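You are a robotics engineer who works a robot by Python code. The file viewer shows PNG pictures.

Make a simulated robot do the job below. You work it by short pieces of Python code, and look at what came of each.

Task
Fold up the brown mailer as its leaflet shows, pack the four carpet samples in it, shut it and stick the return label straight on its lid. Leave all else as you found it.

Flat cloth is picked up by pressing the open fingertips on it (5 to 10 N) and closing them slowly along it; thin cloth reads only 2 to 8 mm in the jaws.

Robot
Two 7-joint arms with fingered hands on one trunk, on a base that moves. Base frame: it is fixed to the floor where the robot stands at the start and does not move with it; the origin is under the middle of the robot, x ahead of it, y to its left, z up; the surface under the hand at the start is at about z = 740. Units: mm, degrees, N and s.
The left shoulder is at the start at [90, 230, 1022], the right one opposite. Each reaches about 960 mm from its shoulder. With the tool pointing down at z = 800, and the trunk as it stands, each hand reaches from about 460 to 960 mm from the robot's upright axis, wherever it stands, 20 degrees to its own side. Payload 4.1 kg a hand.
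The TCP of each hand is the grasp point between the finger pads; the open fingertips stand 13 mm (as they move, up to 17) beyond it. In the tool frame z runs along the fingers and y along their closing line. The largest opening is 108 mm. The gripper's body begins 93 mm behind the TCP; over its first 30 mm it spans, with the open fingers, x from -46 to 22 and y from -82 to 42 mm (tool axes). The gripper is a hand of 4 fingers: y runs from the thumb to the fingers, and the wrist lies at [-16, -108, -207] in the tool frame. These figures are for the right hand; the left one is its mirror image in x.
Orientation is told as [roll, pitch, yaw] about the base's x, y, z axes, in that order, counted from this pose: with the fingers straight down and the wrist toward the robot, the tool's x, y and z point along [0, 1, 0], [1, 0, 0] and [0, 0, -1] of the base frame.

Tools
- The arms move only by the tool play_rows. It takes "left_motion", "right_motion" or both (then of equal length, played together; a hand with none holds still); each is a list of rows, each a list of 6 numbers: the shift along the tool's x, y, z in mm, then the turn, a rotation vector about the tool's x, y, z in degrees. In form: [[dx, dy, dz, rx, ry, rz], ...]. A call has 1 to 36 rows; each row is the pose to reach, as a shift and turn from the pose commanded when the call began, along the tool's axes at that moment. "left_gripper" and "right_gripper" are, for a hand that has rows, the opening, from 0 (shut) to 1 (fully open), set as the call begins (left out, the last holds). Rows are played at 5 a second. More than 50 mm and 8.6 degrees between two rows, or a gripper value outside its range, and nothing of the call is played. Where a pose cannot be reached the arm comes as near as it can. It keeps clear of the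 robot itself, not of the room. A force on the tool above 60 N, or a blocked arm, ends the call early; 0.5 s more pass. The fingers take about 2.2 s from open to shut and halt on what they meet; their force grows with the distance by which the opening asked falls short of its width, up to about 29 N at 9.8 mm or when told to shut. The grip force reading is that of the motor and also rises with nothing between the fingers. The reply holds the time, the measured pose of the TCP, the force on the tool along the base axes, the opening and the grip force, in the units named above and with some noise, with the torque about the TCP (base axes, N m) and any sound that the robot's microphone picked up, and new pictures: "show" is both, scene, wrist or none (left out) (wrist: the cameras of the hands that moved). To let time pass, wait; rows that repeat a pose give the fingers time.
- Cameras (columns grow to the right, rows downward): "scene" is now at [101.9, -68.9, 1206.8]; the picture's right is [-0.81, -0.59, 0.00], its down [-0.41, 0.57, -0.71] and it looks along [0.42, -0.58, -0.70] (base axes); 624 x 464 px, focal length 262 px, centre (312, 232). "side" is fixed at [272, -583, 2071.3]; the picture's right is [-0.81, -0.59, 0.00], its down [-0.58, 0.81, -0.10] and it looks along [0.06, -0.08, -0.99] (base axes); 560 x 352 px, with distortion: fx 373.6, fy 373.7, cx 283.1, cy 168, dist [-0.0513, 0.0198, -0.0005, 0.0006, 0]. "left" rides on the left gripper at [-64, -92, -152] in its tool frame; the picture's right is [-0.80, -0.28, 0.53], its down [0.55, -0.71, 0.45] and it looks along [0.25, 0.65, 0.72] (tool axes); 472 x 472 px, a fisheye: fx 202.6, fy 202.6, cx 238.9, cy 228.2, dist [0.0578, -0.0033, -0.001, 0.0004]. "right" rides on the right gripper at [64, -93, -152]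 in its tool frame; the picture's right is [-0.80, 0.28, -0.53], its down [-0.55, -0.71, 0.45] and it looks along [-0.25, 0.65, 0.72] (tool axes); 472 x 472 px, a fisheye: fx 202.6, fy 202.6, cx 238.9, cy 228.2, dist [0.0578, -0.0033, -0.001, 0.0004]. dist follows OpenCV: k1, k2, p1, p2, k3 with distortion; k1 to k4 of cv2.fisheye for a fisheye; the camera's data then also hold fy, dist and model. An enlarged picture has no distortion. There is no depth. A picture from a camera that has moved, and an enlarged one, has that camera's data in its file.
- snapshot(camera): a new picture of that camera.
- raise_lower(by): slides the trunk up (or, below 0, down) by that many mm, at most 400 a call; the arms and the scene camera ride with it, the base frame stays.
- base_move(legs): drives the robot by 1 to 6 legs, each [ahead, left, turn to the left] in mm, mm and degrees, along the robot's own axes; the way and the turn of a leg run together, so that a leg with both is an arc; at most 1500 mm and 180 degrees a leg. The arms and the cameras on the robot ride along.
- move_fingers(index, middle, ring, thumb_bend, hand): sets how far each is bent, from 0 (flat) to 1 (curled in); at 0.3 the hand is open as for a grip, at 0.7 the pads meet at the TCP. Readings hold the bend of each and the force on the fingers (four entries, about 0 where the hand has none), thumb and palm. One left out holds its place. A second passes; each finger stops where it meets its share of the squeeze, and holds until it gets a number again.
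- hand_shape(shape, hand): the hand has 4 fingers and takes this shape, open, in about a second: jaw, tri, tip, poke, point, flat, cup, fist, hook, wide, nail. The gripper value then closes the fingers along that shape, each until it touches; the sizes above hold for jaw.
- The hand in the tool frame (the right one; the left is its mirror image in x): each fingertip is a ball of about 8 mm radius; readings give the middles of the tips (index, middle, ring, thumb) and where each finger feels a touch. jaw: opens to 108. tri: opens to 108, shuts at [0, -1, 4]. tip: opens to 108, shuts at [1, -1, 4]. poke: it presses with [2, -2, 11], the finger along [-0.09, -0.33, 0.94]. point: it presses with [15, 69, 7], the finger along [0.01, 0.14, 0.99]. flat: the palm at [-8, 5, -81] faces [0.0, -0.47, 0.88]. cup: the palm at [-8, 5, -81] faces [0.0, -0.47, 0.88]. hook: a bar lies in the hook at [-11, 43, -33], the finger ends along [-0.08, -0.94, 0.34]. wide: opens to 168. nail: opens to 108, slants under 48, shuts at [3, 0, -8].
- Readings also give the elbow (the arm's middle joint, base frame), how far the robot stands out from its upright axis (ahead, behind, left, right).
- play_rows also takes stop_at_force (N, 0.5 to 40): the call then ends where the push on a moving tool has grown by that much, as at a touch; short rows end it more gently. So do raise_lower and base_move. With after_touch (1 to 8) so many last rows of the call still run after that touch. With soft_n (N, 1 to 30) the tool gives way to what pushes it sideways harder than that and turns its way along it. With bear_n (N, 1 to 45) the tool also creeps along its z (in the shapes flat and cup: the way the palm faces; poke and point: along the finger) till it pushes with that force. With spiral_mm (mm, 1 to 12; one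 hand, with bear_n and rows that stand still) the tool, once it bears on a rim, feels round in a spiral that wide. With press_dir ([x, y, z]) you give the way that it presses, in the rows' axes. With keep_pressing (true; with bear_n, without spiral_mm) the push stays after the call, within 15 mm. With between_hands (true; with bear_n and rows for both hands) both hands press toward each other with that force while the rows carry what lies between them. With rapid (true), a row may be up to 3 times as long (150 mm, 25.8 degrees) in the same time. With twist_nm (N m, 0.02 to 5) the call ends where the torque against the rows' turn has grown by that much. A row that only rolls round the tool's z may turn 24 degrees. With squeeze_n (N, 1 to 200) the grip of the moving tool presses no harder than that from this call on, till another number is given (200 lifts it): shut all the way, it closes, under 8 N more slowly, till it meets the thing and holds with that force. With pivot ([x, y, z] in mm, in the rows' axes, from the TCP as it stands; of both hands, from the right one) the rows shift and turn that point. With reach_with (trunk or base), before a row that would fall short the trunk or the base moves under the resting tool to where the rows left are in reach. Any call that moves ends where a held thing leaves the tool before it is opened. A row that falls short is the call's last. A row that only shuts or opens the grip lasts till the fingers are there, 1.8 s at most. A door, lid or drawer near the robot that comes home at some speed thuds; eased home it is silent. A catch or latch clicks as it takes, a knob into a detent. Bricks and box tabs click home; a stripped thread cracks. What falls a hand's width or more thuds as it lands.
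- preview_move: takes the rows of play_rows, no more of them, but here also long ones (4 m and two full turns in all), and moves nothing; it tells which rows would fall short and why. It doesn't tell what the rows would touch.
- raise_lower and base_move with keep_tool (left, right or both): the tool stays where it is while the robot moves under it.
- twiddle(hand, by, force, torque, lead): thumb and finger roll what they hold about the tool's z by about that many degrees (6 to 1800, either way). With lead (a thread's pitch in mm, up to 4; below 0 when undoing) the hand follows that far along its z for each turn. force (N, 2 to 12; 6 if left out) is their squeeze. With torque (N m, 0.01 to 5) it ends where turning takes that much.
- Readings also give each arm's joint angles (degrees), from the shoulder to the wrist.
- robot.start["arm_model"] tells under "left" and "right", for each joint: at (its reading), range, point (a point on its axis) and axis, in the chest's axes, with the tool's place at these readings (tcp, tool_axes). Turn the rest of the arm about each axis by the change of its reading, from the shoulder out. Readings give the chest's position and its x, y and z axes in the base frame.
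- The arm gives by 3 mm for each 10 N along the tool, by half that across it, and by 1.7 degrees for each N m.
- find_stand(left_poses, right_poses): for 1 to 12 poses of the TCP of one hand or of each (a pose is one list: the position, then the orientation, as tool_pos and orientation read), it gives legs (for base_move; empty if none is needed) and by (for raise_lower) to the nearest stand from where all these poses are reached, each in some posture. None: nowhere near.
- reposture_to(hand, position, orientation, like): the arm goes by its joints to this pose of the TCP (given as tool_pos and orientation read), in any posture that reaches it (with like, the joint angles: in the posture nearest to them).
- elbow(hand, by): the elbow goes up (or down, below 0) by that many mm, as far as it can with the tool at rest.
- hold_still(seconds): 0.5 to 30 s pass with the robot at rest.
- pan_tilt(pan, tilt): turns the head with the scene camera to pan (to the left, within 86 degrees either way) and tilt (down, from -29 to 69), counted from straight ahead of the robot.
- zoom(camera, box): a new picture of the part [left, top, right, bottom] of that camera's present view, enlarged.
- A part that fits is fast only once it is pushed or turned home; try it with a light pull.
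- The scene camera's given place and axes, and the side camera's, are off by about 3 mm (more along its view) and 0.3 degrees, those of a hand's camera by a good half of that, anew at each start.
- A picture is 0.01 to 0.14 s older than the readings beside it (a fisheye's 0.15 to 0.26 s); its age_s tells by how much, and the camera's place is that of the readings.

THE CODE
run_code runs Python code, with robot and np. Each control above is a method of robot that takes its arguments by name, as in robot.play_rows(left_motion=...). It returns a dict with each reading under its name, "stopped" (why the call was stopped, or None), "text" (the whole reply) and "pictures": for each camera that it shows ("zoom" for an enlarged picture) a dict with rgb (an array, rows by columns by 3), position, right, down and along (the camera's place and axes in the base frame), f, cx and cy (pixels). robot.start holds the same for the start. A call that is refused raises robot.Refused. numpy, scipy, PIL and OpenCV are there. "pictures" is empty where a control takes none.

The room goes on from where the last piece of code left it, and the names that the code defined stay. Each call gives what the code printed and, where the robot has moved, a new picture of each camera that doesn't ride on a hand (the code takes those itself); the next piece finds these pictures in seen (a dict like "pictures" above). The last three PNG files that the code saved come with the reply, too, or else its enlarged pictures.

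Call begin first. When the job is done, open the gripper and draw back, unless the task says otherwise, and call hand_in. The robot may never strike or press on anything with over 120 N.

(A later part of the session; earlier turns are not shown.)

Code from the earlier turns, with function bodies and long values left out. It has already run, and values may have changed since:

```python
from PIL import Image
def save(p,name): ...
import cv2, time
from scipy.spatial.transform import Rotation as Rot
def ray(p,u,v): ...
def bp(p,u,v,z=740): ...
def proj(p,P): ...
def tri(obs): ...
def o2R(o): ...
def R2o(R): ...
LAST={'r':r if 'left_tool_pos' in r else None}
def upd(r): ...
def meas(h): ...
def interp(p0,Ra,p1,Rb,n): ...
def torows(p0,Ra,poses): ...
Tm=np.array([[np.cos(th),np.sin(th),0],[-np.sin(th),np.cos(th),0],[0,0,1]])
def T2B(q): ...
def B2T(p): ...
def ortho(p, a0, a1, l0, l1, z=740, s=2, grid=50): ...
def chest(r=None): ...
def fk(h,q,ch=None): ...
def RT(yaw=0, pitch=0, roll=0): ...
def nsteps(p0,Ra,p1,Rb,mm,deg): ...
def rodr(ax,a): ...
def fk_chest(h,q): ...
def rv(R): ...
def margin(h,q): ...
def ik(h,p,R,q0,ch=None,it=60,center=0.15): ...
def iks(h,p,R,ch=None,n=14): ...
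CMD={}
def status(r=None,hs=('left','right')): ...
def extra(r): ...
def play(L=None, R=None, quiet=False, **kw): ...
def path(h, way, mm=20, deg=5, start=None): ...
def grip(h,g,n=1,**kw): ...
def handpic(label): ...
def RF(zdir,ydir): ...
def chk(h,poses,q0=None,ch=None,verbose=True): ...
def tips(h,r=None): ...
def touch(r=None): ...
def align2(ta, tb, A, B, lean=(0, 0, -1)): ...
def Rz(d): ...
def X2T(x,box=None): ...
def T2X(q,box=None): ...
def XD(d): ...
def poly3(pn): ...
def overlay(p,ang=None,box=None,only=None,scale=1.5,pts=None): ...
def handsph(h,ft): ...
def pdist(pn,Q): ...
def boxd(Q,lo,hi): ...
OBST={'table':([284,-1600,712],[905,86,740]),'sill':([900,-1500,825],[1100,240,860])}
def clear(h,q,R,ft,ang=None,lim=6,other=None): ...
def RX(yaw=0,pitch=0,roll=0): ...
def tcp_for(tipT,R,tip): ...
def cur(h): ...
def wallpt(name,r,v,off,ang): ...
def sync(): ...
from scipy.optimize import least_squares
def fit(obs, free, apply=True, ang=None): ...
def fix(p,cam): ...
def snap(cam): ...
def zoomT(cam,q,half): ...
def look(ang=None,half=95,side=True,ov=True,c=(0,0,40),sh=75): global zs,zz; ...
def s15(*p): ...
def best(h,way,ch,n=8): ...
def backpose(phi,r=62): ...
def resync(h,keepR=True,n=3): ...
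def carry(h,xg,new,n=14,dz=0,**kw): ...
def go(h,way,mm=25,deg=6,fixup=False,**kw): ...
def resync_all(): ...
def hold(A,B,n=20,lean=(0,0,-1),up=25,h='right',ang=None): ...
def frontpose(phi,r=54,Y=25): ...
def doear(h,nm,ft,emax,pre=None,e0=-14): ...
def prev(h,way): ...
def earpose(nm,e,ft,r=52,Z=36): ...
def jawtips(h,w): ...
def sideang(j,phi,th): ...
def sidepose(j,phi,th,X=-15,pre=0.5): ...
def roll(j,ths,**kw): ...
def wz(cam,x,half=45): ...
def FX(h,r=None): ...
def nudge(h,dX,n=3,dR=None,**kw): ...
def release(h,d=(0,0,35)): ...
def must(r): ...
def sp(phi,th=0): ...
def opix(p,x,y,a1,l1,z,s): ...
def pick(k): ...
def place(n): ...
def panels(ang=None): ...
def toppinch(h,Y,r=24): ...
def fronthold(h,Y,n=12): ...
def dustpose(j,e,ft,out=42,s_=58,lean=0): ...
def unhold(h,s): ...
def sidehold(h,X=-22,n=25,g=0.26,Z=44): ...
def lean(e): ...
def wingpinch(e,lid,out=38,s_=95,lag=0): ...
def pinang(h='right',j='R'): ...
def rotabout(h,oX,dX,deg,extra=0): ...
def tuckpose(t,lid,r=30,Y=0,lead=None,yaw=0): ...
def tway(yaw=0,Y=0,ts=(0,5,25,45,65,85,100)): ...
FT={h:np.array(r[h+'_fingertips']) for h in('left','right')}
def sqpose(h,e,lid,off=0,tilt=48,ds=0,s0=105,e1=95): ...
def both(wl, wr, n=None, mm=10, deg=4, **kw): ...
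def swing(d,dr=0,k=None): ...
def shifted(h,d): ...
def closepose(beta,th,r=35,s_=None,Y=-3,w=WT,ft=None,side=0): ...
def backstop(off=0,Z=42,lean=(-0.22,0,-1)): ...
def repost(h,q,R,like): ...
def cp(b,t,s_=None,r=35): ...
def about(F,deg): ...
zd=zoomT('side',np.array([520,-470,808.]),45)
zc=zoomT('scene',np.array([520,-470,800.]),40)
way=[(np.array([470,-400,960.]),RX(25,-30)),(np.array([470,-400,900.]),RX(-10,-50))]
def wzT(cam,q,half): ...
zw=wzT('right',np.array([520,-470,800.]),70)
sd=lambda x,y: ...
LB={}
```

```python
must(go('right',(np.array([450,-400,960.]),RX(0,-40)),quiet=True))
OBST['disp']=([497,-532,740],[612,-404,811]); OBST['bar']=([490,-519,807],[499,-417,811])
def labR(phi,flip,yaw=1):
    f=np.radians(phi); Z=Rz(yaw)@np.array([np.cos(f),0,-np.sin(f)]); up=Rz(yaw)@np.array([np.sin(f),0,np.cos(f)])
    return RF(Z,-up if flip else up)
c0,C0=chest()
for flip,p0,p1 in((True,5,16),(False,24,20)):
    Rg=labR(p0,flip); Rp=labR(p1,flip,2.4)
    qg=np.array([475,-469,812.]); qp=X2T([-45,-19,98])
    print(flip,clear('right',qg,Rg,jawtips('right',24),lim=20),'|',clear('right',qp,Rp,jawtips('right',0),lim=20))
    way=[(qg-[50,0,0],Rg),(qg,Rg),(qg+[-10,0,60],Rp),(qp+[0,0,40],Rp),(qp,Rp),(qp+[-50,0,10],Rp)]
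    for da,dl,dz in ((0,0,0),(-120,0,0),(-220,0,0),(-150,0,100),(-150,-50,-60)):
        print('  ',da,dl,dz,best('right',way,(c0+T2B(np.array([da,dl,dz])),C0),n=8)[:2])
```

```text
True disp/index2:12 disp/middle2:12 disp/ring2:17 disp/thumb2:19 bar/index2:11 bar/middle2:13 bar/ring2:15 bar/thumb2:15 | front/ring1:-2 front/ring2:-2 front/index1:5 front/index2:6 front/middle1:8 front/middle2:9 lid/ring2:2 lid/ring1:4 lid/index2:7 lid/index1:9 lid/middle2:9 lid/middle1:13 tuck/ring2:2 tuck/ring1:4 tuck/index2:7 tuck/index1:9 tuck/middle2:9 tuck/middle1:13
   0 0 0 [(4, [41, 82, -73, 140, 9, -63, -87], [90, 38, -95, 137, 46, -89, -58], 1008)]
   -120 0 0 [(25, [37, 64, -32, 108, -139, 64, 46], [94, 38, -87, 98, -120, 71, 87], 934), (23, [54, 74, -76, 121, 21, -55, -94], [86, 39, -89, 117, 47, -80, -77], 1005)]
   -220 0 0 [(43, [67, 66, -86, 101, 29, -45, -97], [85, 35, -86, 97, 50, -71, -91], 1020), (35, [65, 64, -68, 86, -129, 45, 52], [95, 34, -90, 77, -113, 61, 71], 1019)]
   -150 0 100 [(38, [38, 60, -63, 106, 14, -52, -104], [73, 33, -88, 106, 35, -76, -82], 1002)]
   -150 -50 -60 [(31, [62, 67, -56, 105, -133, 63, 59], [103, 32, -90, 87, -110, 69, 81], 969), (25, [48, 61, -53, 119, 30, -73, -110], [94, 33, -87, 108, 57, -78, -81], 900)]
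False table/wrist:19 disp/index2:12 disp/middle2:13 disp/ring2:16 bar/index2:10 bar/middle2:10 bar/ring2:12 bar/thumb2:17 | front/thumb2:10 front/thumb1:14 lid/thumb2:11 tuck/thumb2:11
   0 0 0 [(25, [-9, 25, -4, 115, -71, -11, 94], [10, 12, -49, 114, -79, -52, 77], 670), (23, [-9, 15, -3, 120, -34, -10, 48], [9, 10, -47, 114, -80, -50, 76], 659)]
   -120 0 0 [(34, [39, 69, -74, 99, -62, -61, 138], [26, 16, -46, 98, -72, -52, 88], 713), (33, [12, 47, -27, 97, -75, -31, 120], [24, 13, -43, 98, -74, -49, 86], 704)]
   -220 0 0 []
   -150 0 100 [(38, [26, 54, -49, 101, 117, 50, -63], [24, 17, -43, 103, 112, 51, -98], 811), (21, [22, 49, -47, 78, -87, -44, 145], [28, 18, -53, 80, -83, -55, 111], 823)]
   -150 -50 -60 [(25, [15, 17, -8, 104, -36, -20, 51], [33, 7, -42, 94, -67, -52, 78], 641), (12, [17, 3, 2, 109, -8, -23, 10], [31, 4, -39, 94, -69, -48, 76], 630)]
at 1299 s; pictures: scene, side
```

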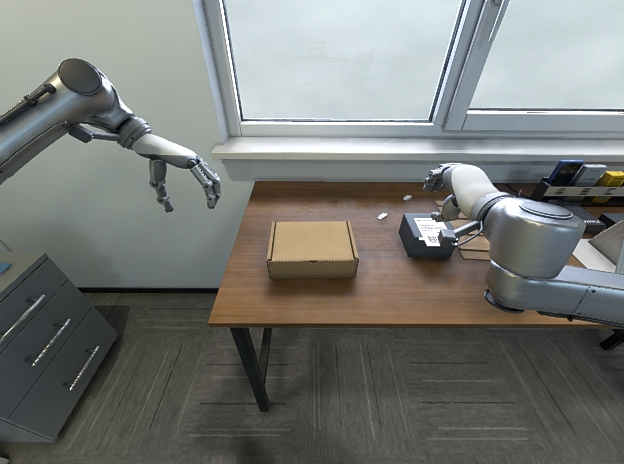

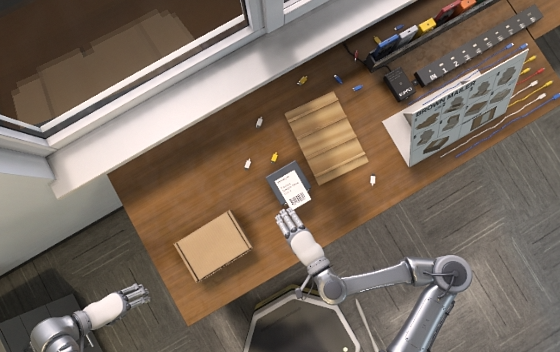

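```python
r=upd(robot.base_move(legs=[[-160,0,0]])); print(r['stopped'],r['robot x, y, heading'],B2T(r['chest position']))
r=upd(robot.raise_lower(by=40)); resync('left');resync('right');status()
Rg=labR(4,True); qg=np.array([475,-469,812.]); Rp=labR(16,True,2.4); qp=X2T([-45,-19,98])
way=[(qg+[-90,0,150],Rg),(qg-[50,0,0],Rg),(qg,Rg),(qg+[-10,0,60],Rp),(qp+[0,0,40],Rp),(qp,Rp),(qp+[-50,0,10],Rp)]
B=best('right',way,None,n=10); print(B[:4])
```

```text
None [-352.2, -3.2, -24.2] [-315.3 -152.5 1039.4]
L [283.5 117.1 980.6] F [-0.2  0.  -0.3] w 76.6 ff [0.0, 0.0, 0.1, 0.0, 0.0, 0.1] q [64, 64, -35, 93, 121, -88, -30]
R [ 288.9 -397.8  999.1] F [ 0.1 -1.3 -0.4] w 45.0 ff [0.0, 0.0, 0.0, 0.1, 0.0, 0.1] q [45, 78, -53, 142, 1, -72, 89]
[(23, [54, 75, -42, 110, -127, 65, 51], [91, 35, -89, 90, -122, 66, 83], 1001), (17, [59, 79, -66, 127, 36, -62, -102], [80, 36, -88, 108, 43, -76, -82], 1009)]
at 1305 s; pictures: scene, side
```

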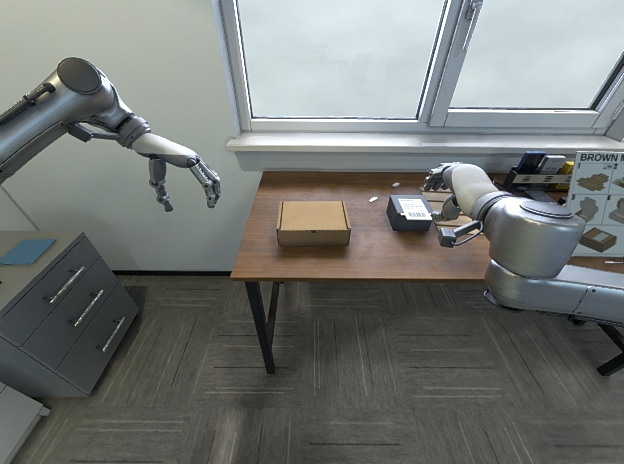

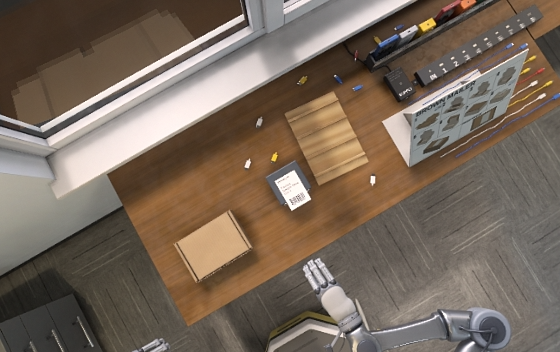

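```python
must(go('right',(np.array([370,-420,1050.]),None),quiet=True))
repost('right',np.array([400,-440,1000.]),Rg,like=[59,79,-66,127,36,-62,-102])
r=upd(robot.hand_shape(shape='tri',hand='right')); print(r['right_fingertips'])
r=grip('right',0.22,5); print(r['right_fingertips'])
q=B2T(CMD['right'][0])
Image.fromarray(zoomT('scene',q+[-50,0,0],90)['rgb']).resize((936,696)).save('a.png')
Image.fromarray(snap('right')['rgb']).resize((708,708)).save('b.png')
```

```text
ik [  72.   77.  -74.  126.   41.  -64. -100.] 0.0
right None [ 401.9 -440.   999.9] [72.2, 77.0, -73.6, 126.3, 41.6, -64.4, -99.7] chest 1079.1
[[8.4, 60.8, 4.0], [-8.9, 61.7, 4.1], [-26.7, -8.0, -57.4], [-7.2, -60.6, 1.9]]
R [ 399.8 -439.6  999.2] F [ 0.8  0.4 -0.5] w 24.5 ff [0.0, 0.0, 0.0, 0.1, 0.0, 0.1] q [72, 77, -74, 126, 42, -64, -100]
[[8.7, 20.6, 4.9], [-8.9, 20.3, 4.3], [-26.9, -7.2, -59.7], [-1.5, -21.0, 2.7]]
at 1315 s; pictures: scene, side, a.png, b.png
```

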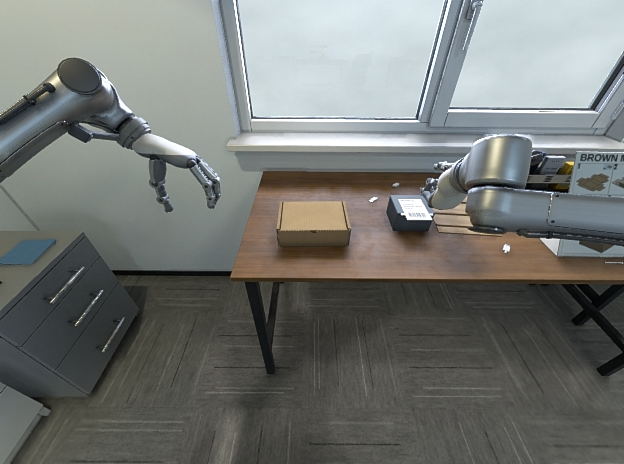

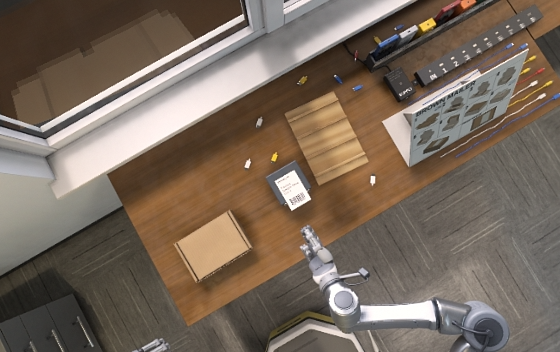

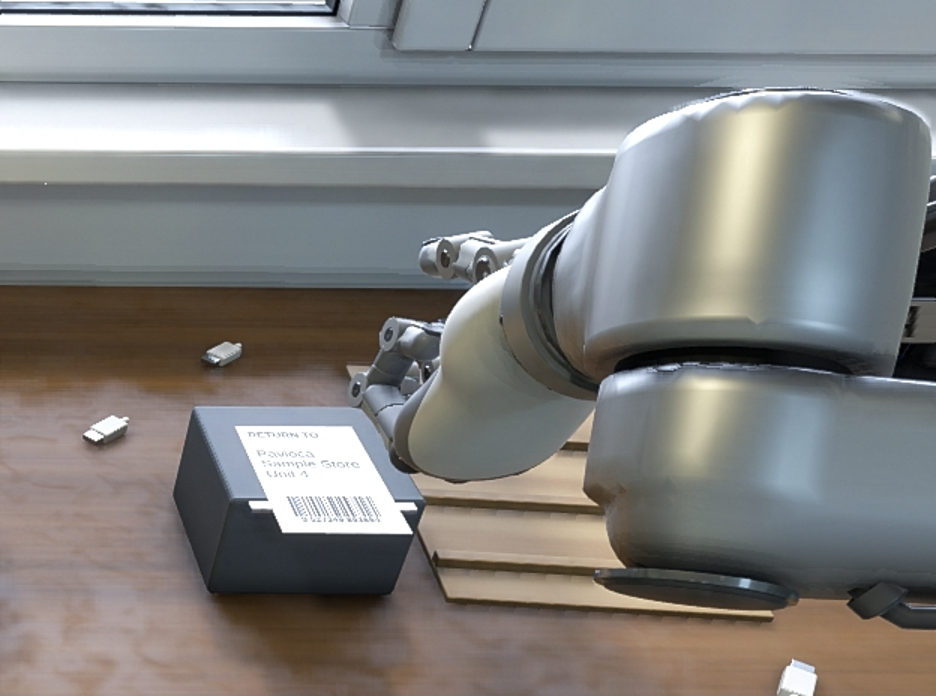

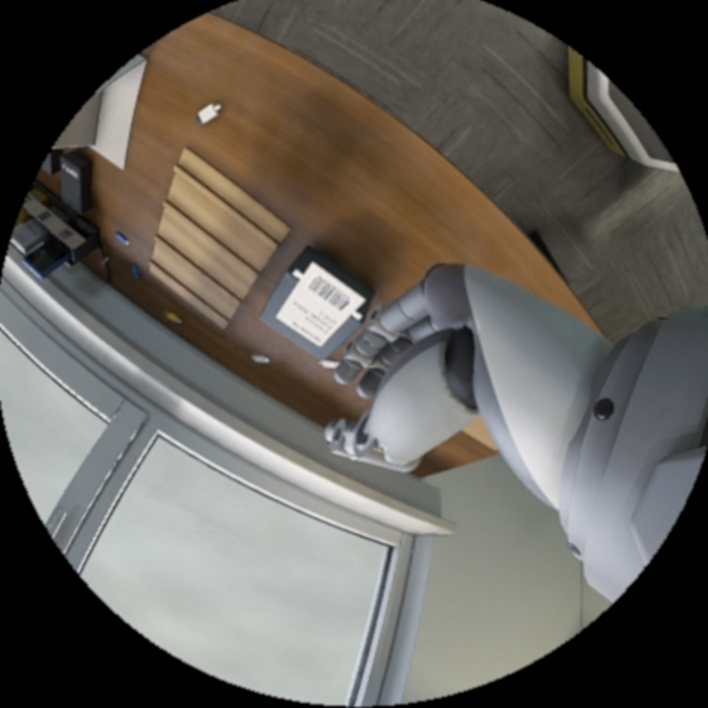

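```python
FT['right']=np.array(LAST['r']['right_fingertips'])
Rg=labR(3,True); qg=np.array([472.5,-469,812.])
way=[(qg+[-55,0,60],Rg),(qg+[-40,0,0],Rg)]
print(clear('right',*way[-1],FT['right'],lim=30)); assert prev('right',way)
must(go('right',way,fixup=True,mm=20)); print(tips('right'))
def mark(p,Q,scale=1.5,col=(0,255,0),im=None):
    im=cv2.resize(np.ascontiguousarray(p['rgb']),None,fx=scale,fy=scale,interpolation=cv2.INTER_CUBIC) if im is None else im
    for uv in (proj(p,np.array(Q)@Tm)+0.5)*scale: cv2.drawMarker(im,tuple(map(int,uv)),col,cv2.MARKER_CROSS,9,1)
    return im
LBP=[LB[k] for k in('FL','FR','BL','BR','barL','barR')]
zw=wzT('right',np.array([490,-469,812.]),60); Image.fromarray(mark(zw,list(tips('right'))+LBP)).save('a.png')
zd=zoomT('side',np.array([480,-470,808.]),40); Image.fromarray(mark(zd,list(tips('right'))+LBP)).save('b.png')
zc=zoomT('scene',np.array([480,-470,808.]),35); Image.fromarray(mark(zc,list(tips('right'))+LBP)).save('c.png')
```

```text
table/index1:26 table/index2:26 table/middle1:27 table/middle2:27
every row is in reach
R [ 435.7 -468.6  810.7] F [-0.1 -0.4  0.4] w 24.8 ff [0.0, 0.0, 0.0, 0.0, 0.0, 0.0] q [53, 67, -78, 109, 16, -50, -93]
[[ 439.7 -477.3  789.9]
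 [ 438.8 -459.7  790.2]
 [ 375.9 -442.8  820.6]
 [ 439.6 -467.8  831.7]]
at 1319 s; pictures: scene, side, a.png, b.png, c.png
```

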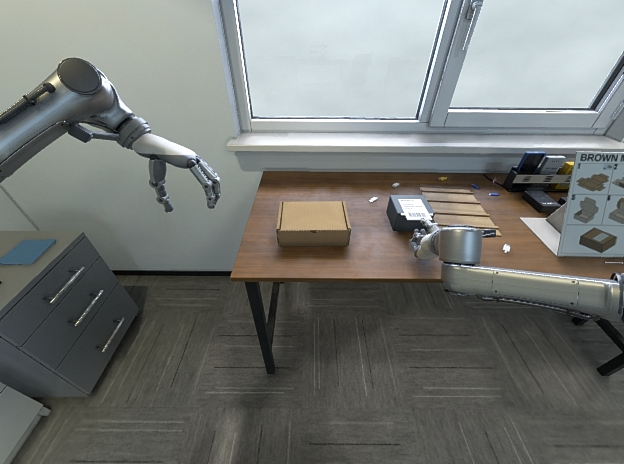

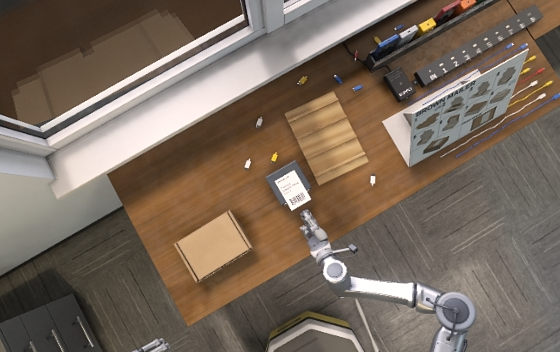

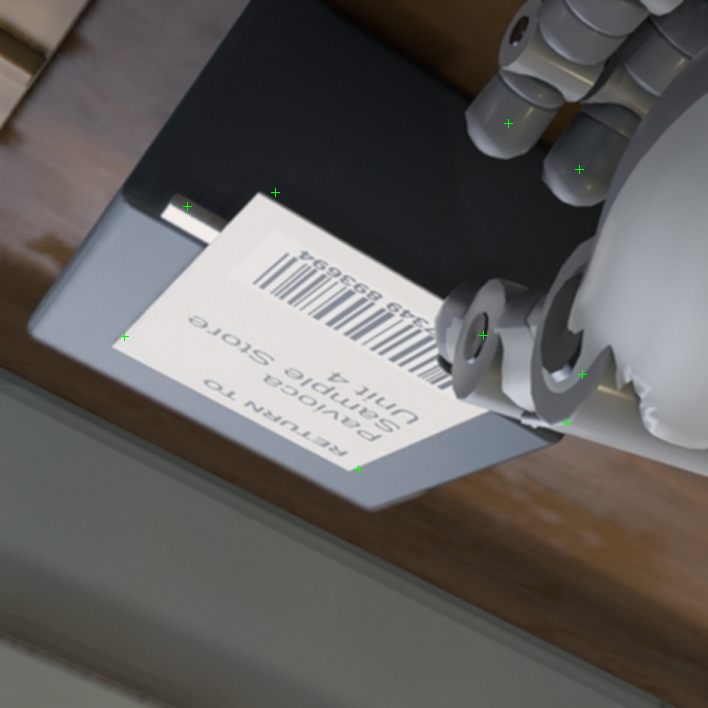

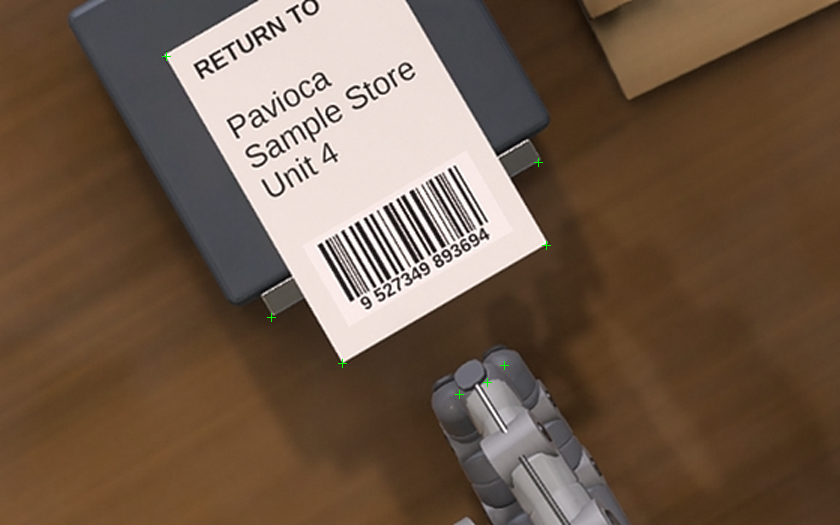

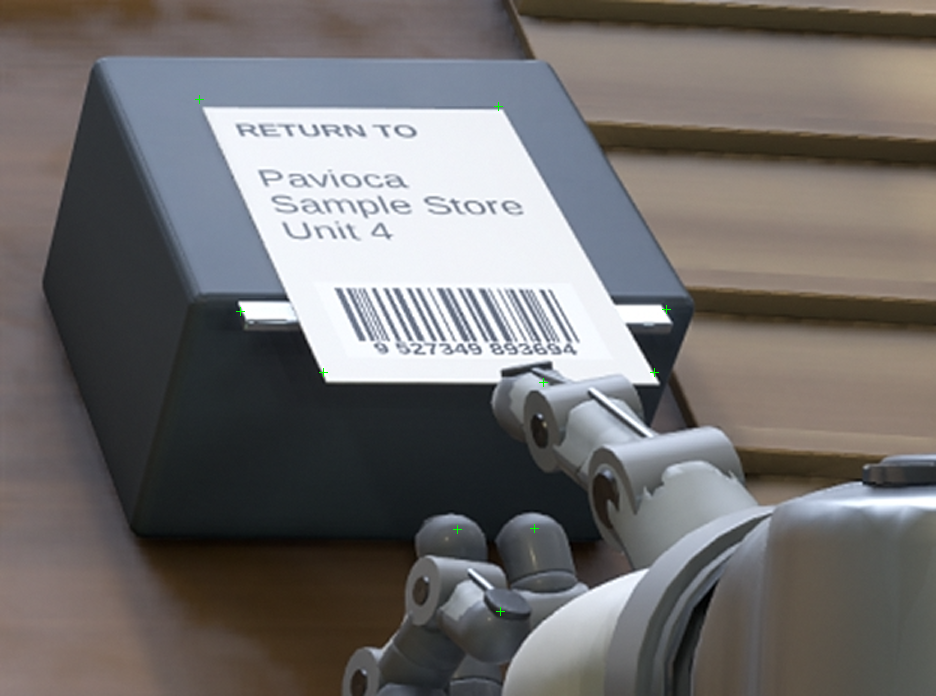

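```python
qg=np.array([472.5,-469.5,811.5])
r=go('right',[(qg,Rg)]*3,mm=4,stop_at_force=2.5); print(tips('right'))
zw=wzT('right',np.array([480,-469,812.]),45); Image.fromarray(mark(zw,list(tips('right'))+LBP)).save('a.png')
zd=zoomT('side',np.array([490,-470,808.]),40); Image.fromarray(mark(zd,list(tips('right'))+LBP)).save('b.png')
zc=zoomT('scene',np.array([480,-470,808.]),35); Image.fromarray(mark(zc,list(tips('right'))+LBP)).save('c.png')
```

```text
R [ 473.6 -469.8  811.1] F [-0.2  0.5  0.6] w 24.8 ff [0.0, 0.0, 0.0, 0.1, 0.1, 0.1] q [56, 63, -78, 101, 19, -47, -96]
[[ 477.7 -478.5  790.3]
 [ 476.7 -460.9  790.6]
 [ 413.8 -444.1  821. ]
 [ 477.5 -469.   832.1]]
at 1322 s; pictures: scene, side, a.png, b.png, c.png
```

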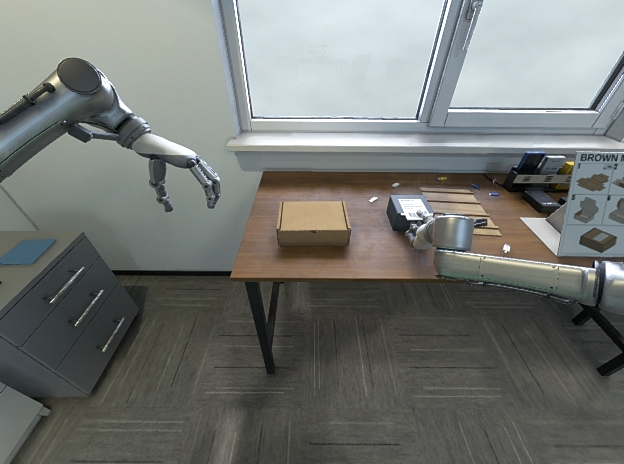

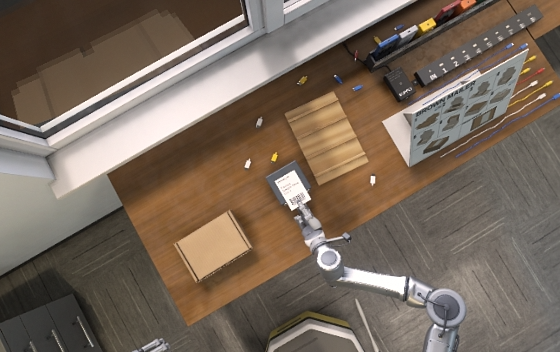

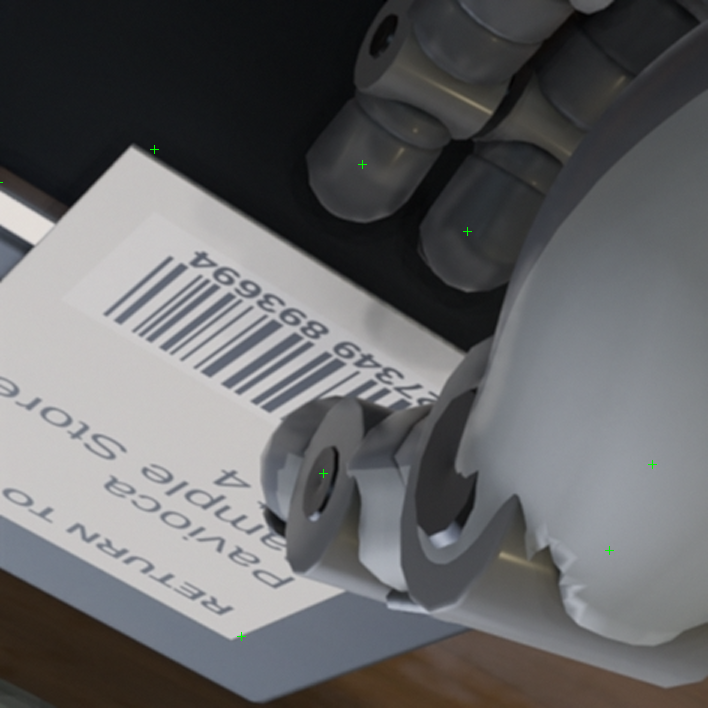

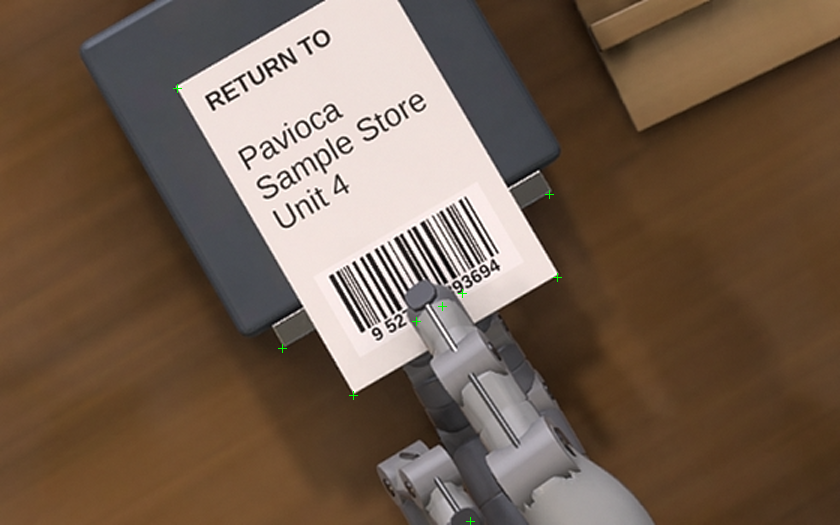

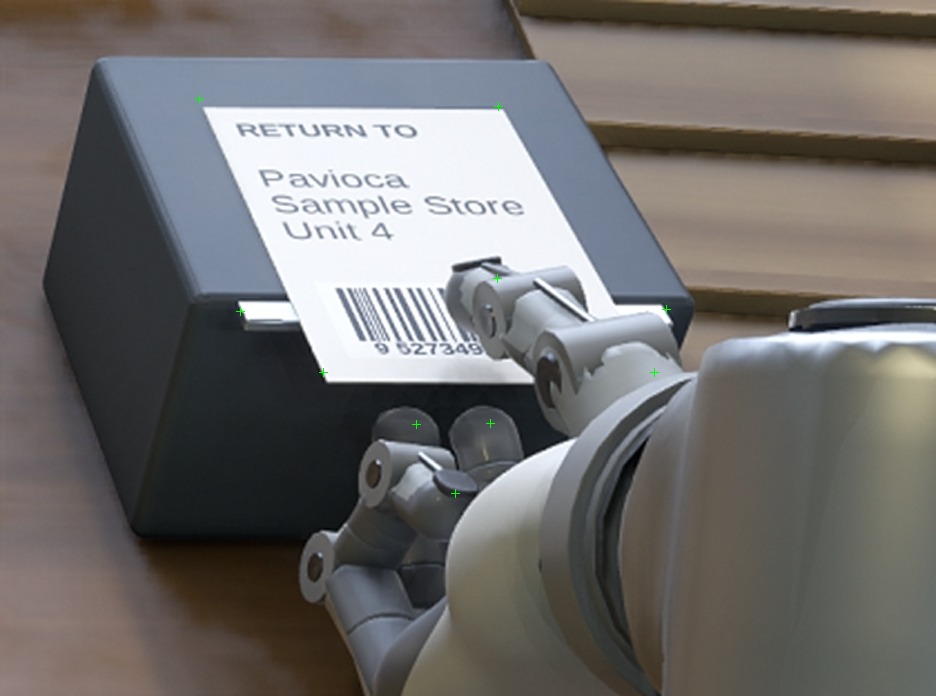

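```python
r=grip('right',0.0,8,squeeze_n=12); print(r['right_fingertips'],touch())
def pics3(q,half=45):
    global zw,zd,zc
    zw=wzT('right',q,half*1.3); Image.fromarray(mark(zw,list(tips('right')))).save('a.png')
    zd=zoomT('side',q,half); Image.fromarray(mark(zd,list(tips('right')))).save('b.png')
    zc=zoomT('scene',q,half*0.9); Image.fromarray(mark(zc,list(tips('right')))).save('c.png')
r=go('right',[(qg+[-1,0,8],Rg)]*3,mm=1.5,stop_at_force=5); print(FX('right'))
pics3(np.array([510,-469,815.]))
```

```text
R [ 473.6 -468.6  811.9] F [ 1.1 -0.5  2.1] w 2.0 ff [3.1, 3.4, 0.1, 0.1, 9.1, 0.0] q [56, 63, -78, 101, 20, -47, -96]
[[9.5, 2.6, 2.4], [-10.5, 3.4, 2.6], [-27.3, -5.1, -71.1], [1.8, -8.7, 1.7]] {'right': [[9.0, -2.9, 2.1], [-9.5, -2.9, 3.0], None, [1.2, -3.2, 3.1]]}
R [ 473.1 -468.9  819.1] F [0.  0.9 0.8] w 1.2 ff [5.1, 3.9, 0.1, 0.0, 8.9, 0.1] q [56, 64, -78, 102, 20, -48, -96]
[ 0.4  0.1 -0.2]
at 1327 s; pictures: scene, side, a.png, b.png, c.png
```

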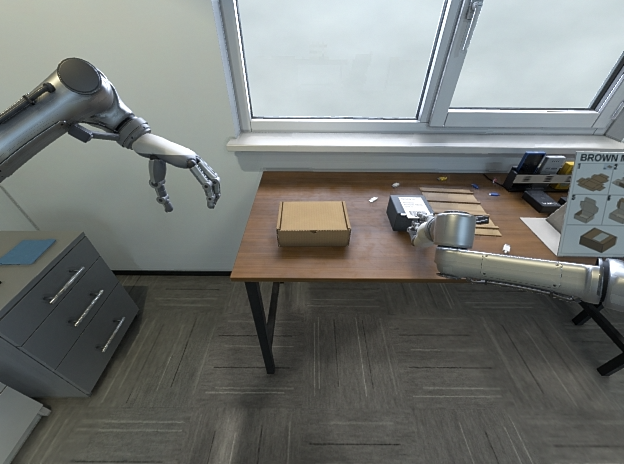

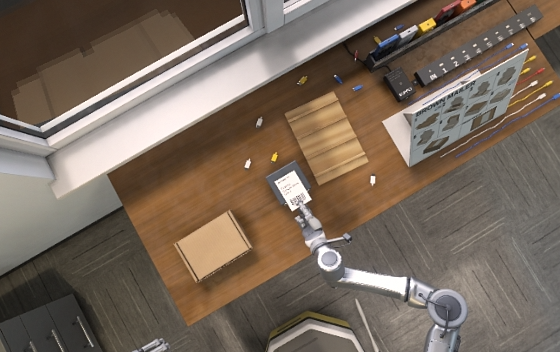

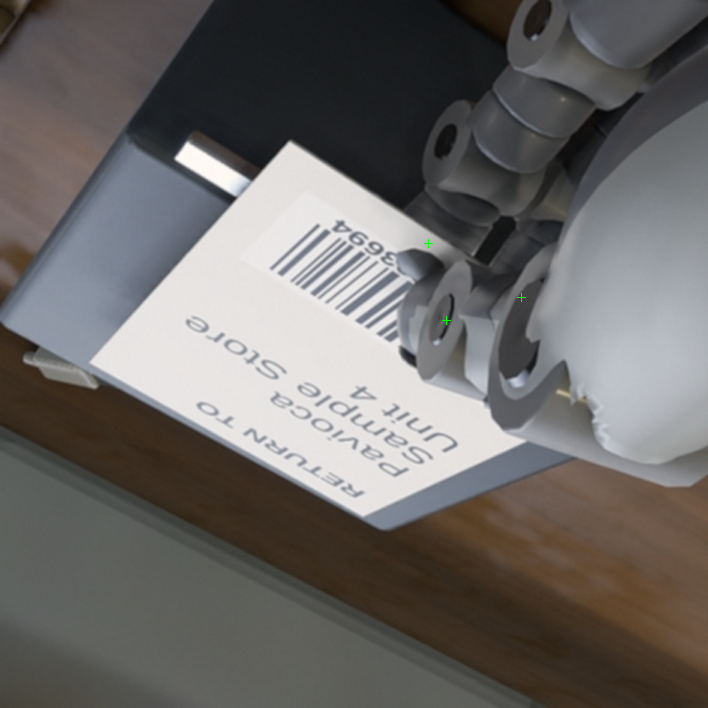

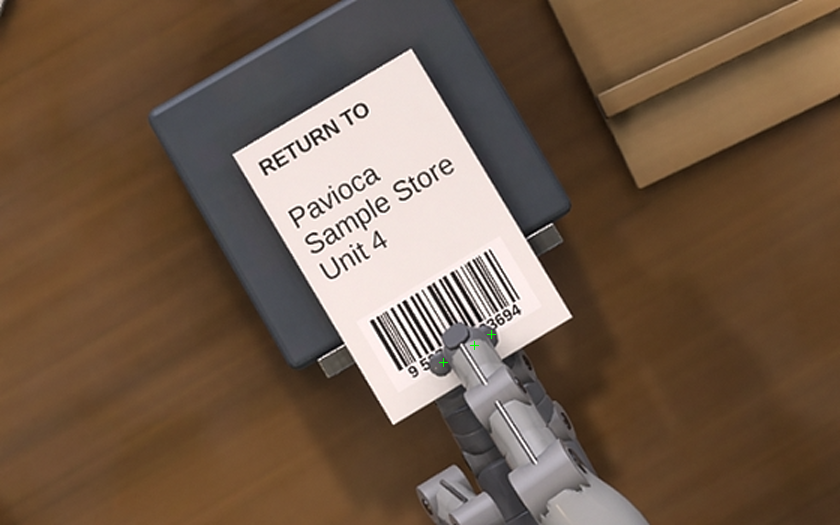

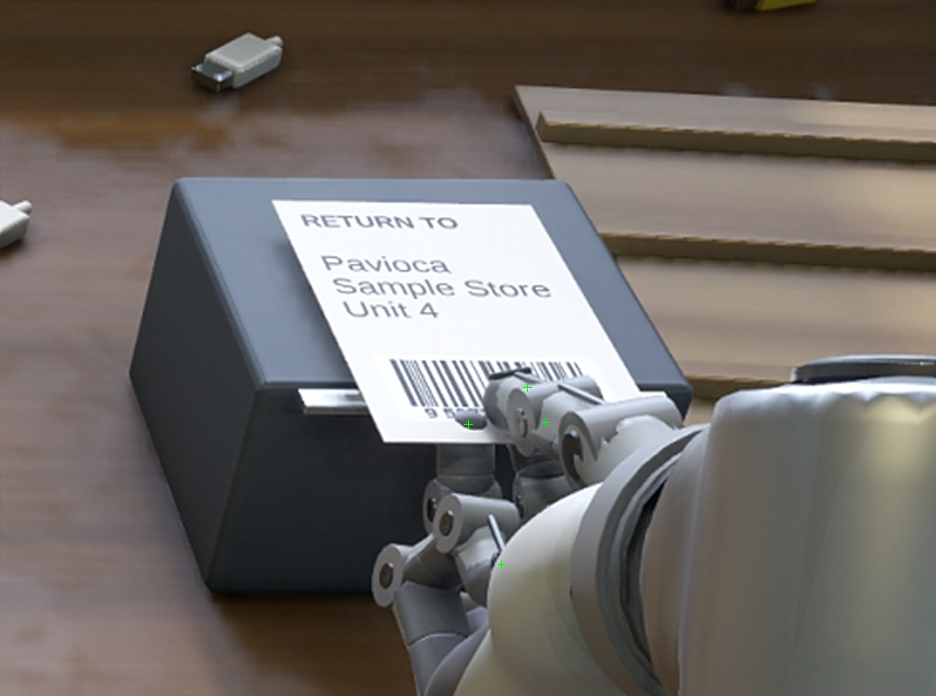

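```python
r=go('right',[(qg+[-8,0,30],Rg),(qg+[-20,20,70],Rg)],mm=6); print(r['right_fingertips'],touch())
upd(robot.hold_still(seconds=1))
pics3(np.array([505,-449,880.]),50)
```

```text
R [ 453.8 -447.1  880.6] F [-0.2 -0.9  0.4] w 0.8 ff [4.9, 3.7, 0.0, 0.1, 8.7, 0.1] q [62, 68, -77, 112, 26, -55, -97]
[[9.5, 2.6, 2.4], [-10.5, 3.4, 2.6], [-27.3, -5.1, -71.1], [1.8, -8.7, 1.7]] {'right': [[8.5, -2.2, 2.6], [-9.6, -2.6, 3.4], None, [1.8, -2.9, 2.6]]}
at 1331 s; pictures: scene, side, a.png, b.png, c.png
```

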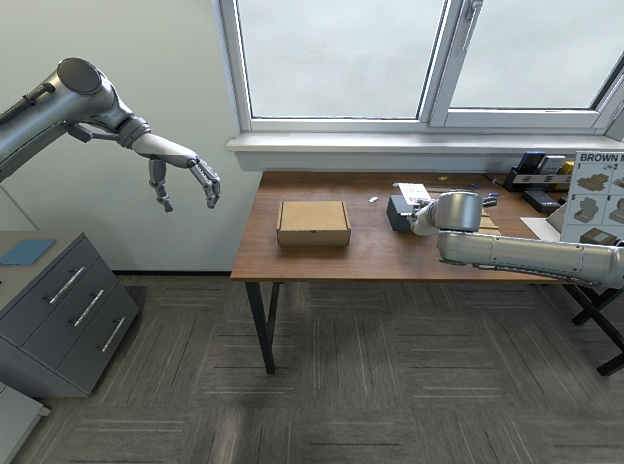

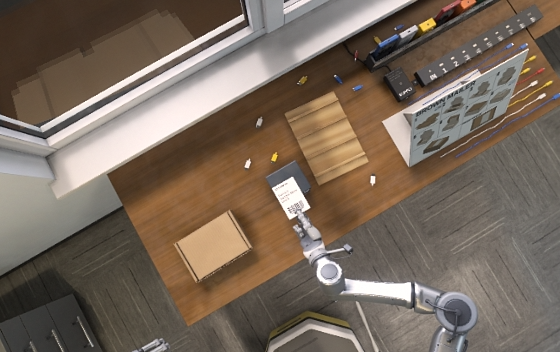

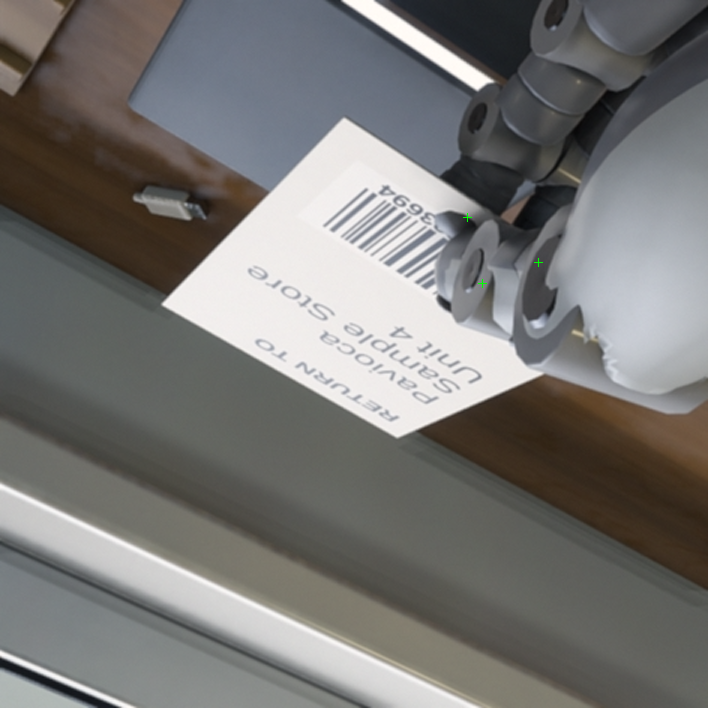

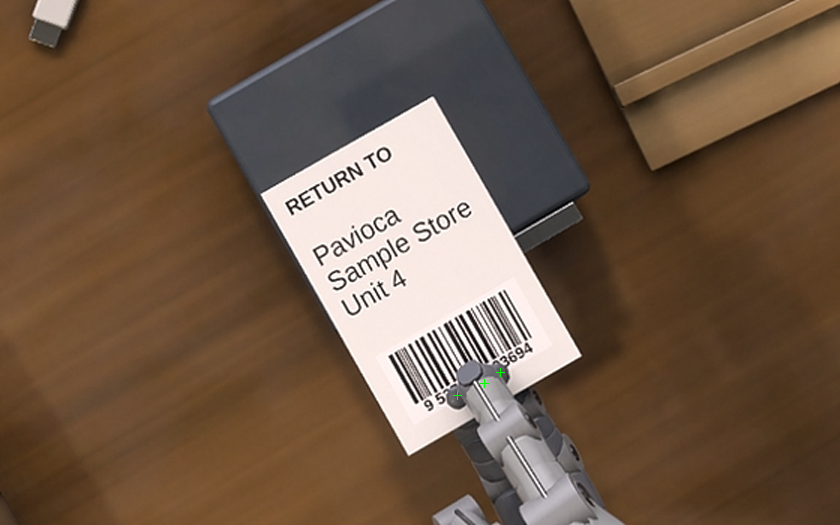

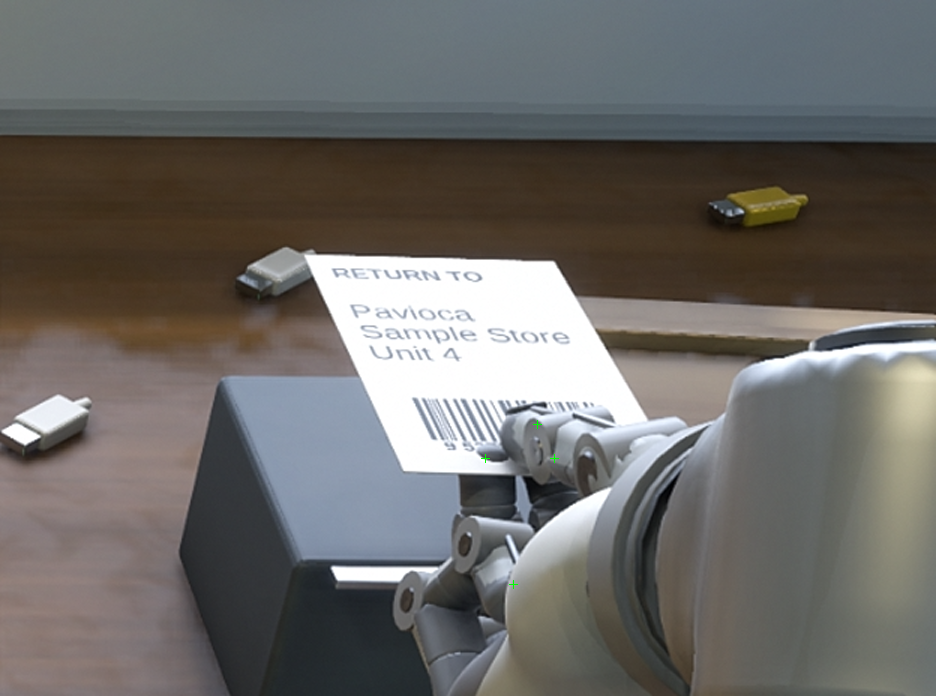

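```python
LW,LL=76,114
LC=dict(FL=[-LL/2,LW/2,0],FR=[-LL/2,-LW/2,0],BL=[LL/2,LW/2,0],BR=[LL/2,-LW/2,0])
def fitlab(obs,x0,wts=None):
    def res(x):
        Rm=Rot.from_euler('xyz',x[3:],degrees=True).as_matrix(); out=[]
        for p,k,px in obs:
            P=(x[:3]+Rm@np.array(LC[k]))@Tm; d=np.linalg.norm(P-np.array(p['position']))
            out+=list((proj(p,P)[0]-px)*d/p['f'])
        return out
    s=least_squares(res,x0); print('label centre',s.x[:3].round(1),'roll,pitch,yaw',s.x[3:].round(2),'res mm',np.round(s.fun,1)); return s.x
obs=[(zw,'FR',s15(345,118)),(zw,'BR',s15(162,304)),(zw,'BL',s15(397,438)),(zd,'BL',s15(261,193)),(zd,'BR',s15(433,96)),(zd,'FR',s15(582,355)),(zd,'FL',s15(409,455)),(zc,'BL',s15(305,254)),(zc,'BR',s15(555,261)),(zc,'FL',s15(402,471))]
xl=fitlab(obs,[505,-449,880,0,0,0])
fitlab(obs[3:],xl)
resync('right'); p,R=CMD['right']; RT_=Tm@R
labt=RT_.T@(xl[:3]-B2T(p)); labRt=RT_.T@Rot.from_euler('xyz',xl[3:],degrees=True).as_matrix()
print('in tool',labt,labRt)
zs=zoomT('side',X2T((0,0,68)),62); zz=zoomT('scene',X2T((0,0,50)),50)
def lidov(p,ang=None): return overlay(p,ang,only=['lid','front'])
Image.fromarray(lidov(zs)).save('a.png'); Image.fromarray(lidov(zz)).save('b.png')
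```

```text
label centre [ 503.5 -449.5  880.8] roll,pitch,yaw [ 0.8 -0.8  0.4] res mm [ 1.7  0.1  1.7  0.   1.5 -0.5  1.2 -0.9  1.6 -0.8  0.8 -0.3  0.5 -0.8 -0.5 -0.7 -0.2 -1.6  0.2 -0.6]
label centre [ 503.1 -449.   880.1] roll,pitch,yaw [ 1.5 -0.9  0.5] res mm [ 0.9 -0.3  1.2 -0.1  0.4  0.3  0.3 -0.3 -1.  -0.3 -1.1 -0.3 -0.3 -0. ]
in tool [ 3.3 -2.8 49.5] [[ 0.  -1.   0. ]
 [-0.1 -0.  -1. ]
 [ 1.   0.  -0.1]]
at 1333 s; pictures: scene, side, a.png, b.png
```

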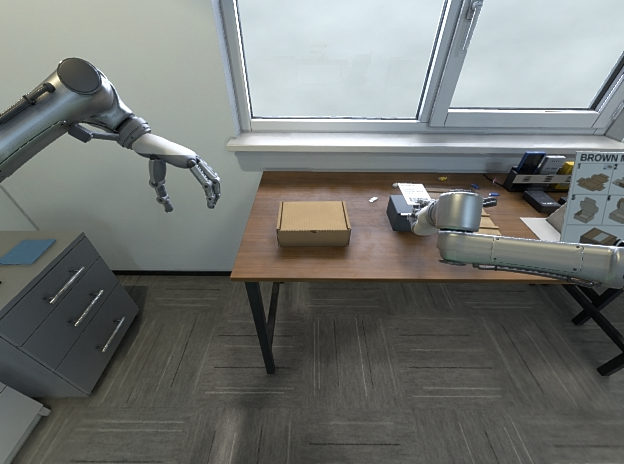

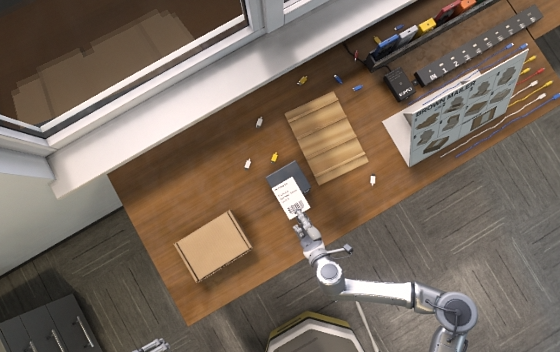

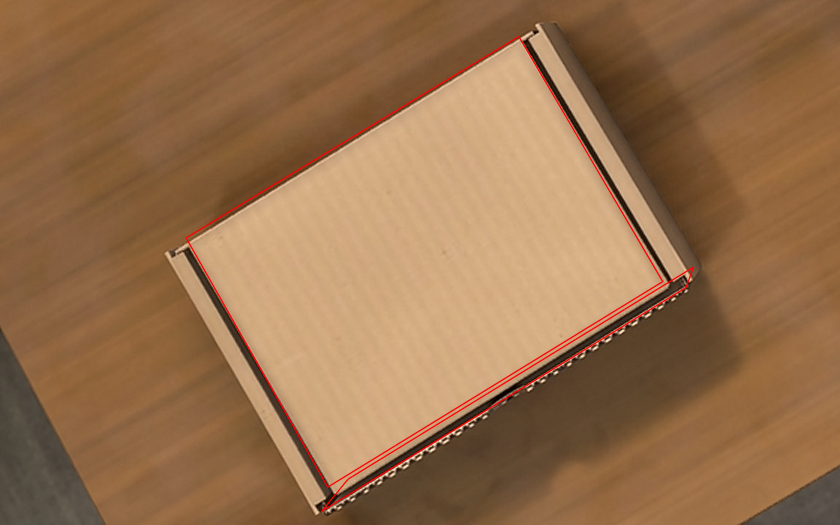

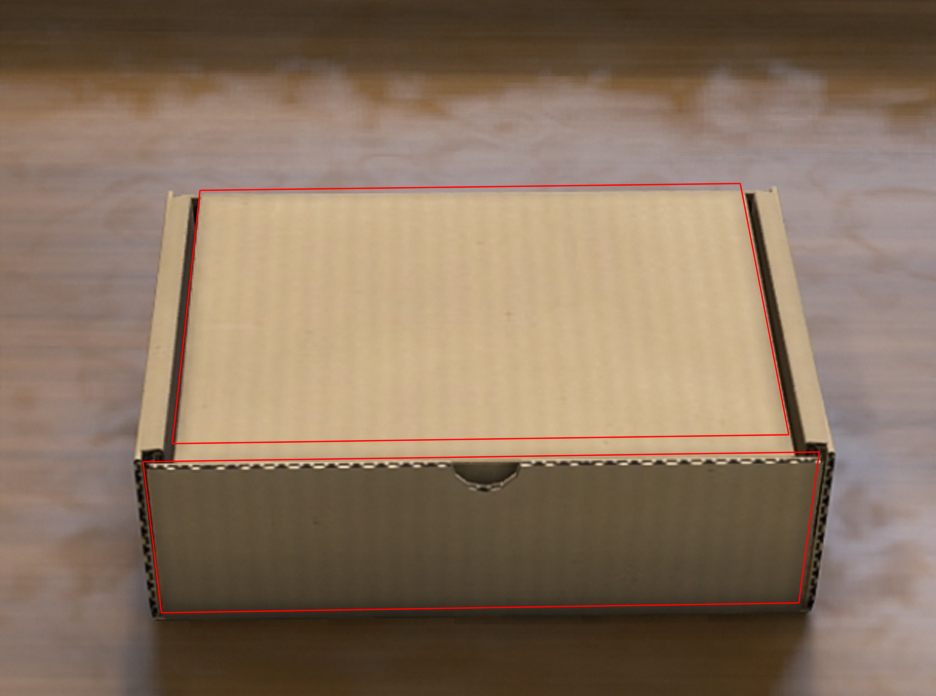

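```python
def orthoX(p,Z=67,s=4,xr=(-95,95),yr=(-125,125)):
    A,L=np.meshgrid(np.arange(xr[1],xr[0],-1/s),np.arange(yr[1],yr[0],-1/s),indexing='ij')
    Pts=X2T(np.stack([A.ravel(),L.ravel(),np.full(A.size,Z)],1))@Tm
    uv=proj(p,Pts).reshape(*A.shape,2).astype(np.float32)
    return cv2.remap(np.ascontiguousarray(p['rgb']).astype(np.uint8),uv[...,0],uv[...,1],cv2.INTER_CUBIC),A[:,0],L[0]
def edge(im,Xs,Ys,kind,at,win,rng,sign):
    # kind 'Y': edge running along X near Y=at ; sign>0: brighter toward larger coordinate
    g=cv2.GaussianBlur(im.astype(np.float32).mean(2),(0,0),1.5); pts=[]
    if kind=='X': g=g.T; Xs,Ys=Ys,Xs
    js=np.where(np.abs(Ys-at)<win)[0]
    for c in np.linspace(*rng,14):
        prof=g[np.abs(Xs-c)<2.5].mean(0); d=-np.gradient(prof)*sign; j=js[np.argmax(d[js])]
        dj=0.5*(d[j-1]-d[j+1])/(d[j-1]-2*d[j]+d[j+1]+1e-9); pts.append((c,Ys[j]+dj*(Ys[1]-Ys[0])))
    pts=np.array(pts); k,b=np.polyfit(pts[:,0],pts[:,1],1); sd_=np.std(pts[:,1]-k*pts[:,0]-b)
    return round(b+k*np.mean(rng),1),round(np.degrees(np.arctan(k))*(1 if kind=='Y' else -1),2),round(sd_,2)
def lidedges(p):
    im,Xs,Ys=orthoX(p)
    e=dict(left=edge(im,Xs,Ys,'Y',97,6,(-60,60),-1),right=edge(im,Xs,Ys,'Y',-98,6,(-60,60),1),back=edge(im,Xs,Ys,'X',73,6,(-85,85),-1),front=edge(im,Xs,Ys,'X',-72,6,(-85,85),1))
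    print(e); return im,e
im,e=lidedges(zs); Image.fromarray(im).save('a.png')
im2,e2=lidedges(zz)
```

```text
{'left': (np.float64(97.2), np.float64(0.92), np.float64(0.04)), 'right': (np.float64(-97.9), np.float64(0.71), np.float64(0.03)), 'back': (np.float64(72.3), np.float64(0.42), np.float64(0.03)), 'front': (np.float64(-73.9), np.float64(0.44), np.float64(0.05))}
{'left': (np.float64(96.4), np.float64(0.39), np.float64(0.06)), 'right': (np.float64(-98.1), np.float64(-0.26), np.float64(0.02)), 'back': (np.float64(72.0), np.float64(-0.56), np.float64(0.18)), 'front': (np.float64(-76.9), np.float64(-0.17), np.float64(0.53))}
at 1333 s; pictures: a.png
```

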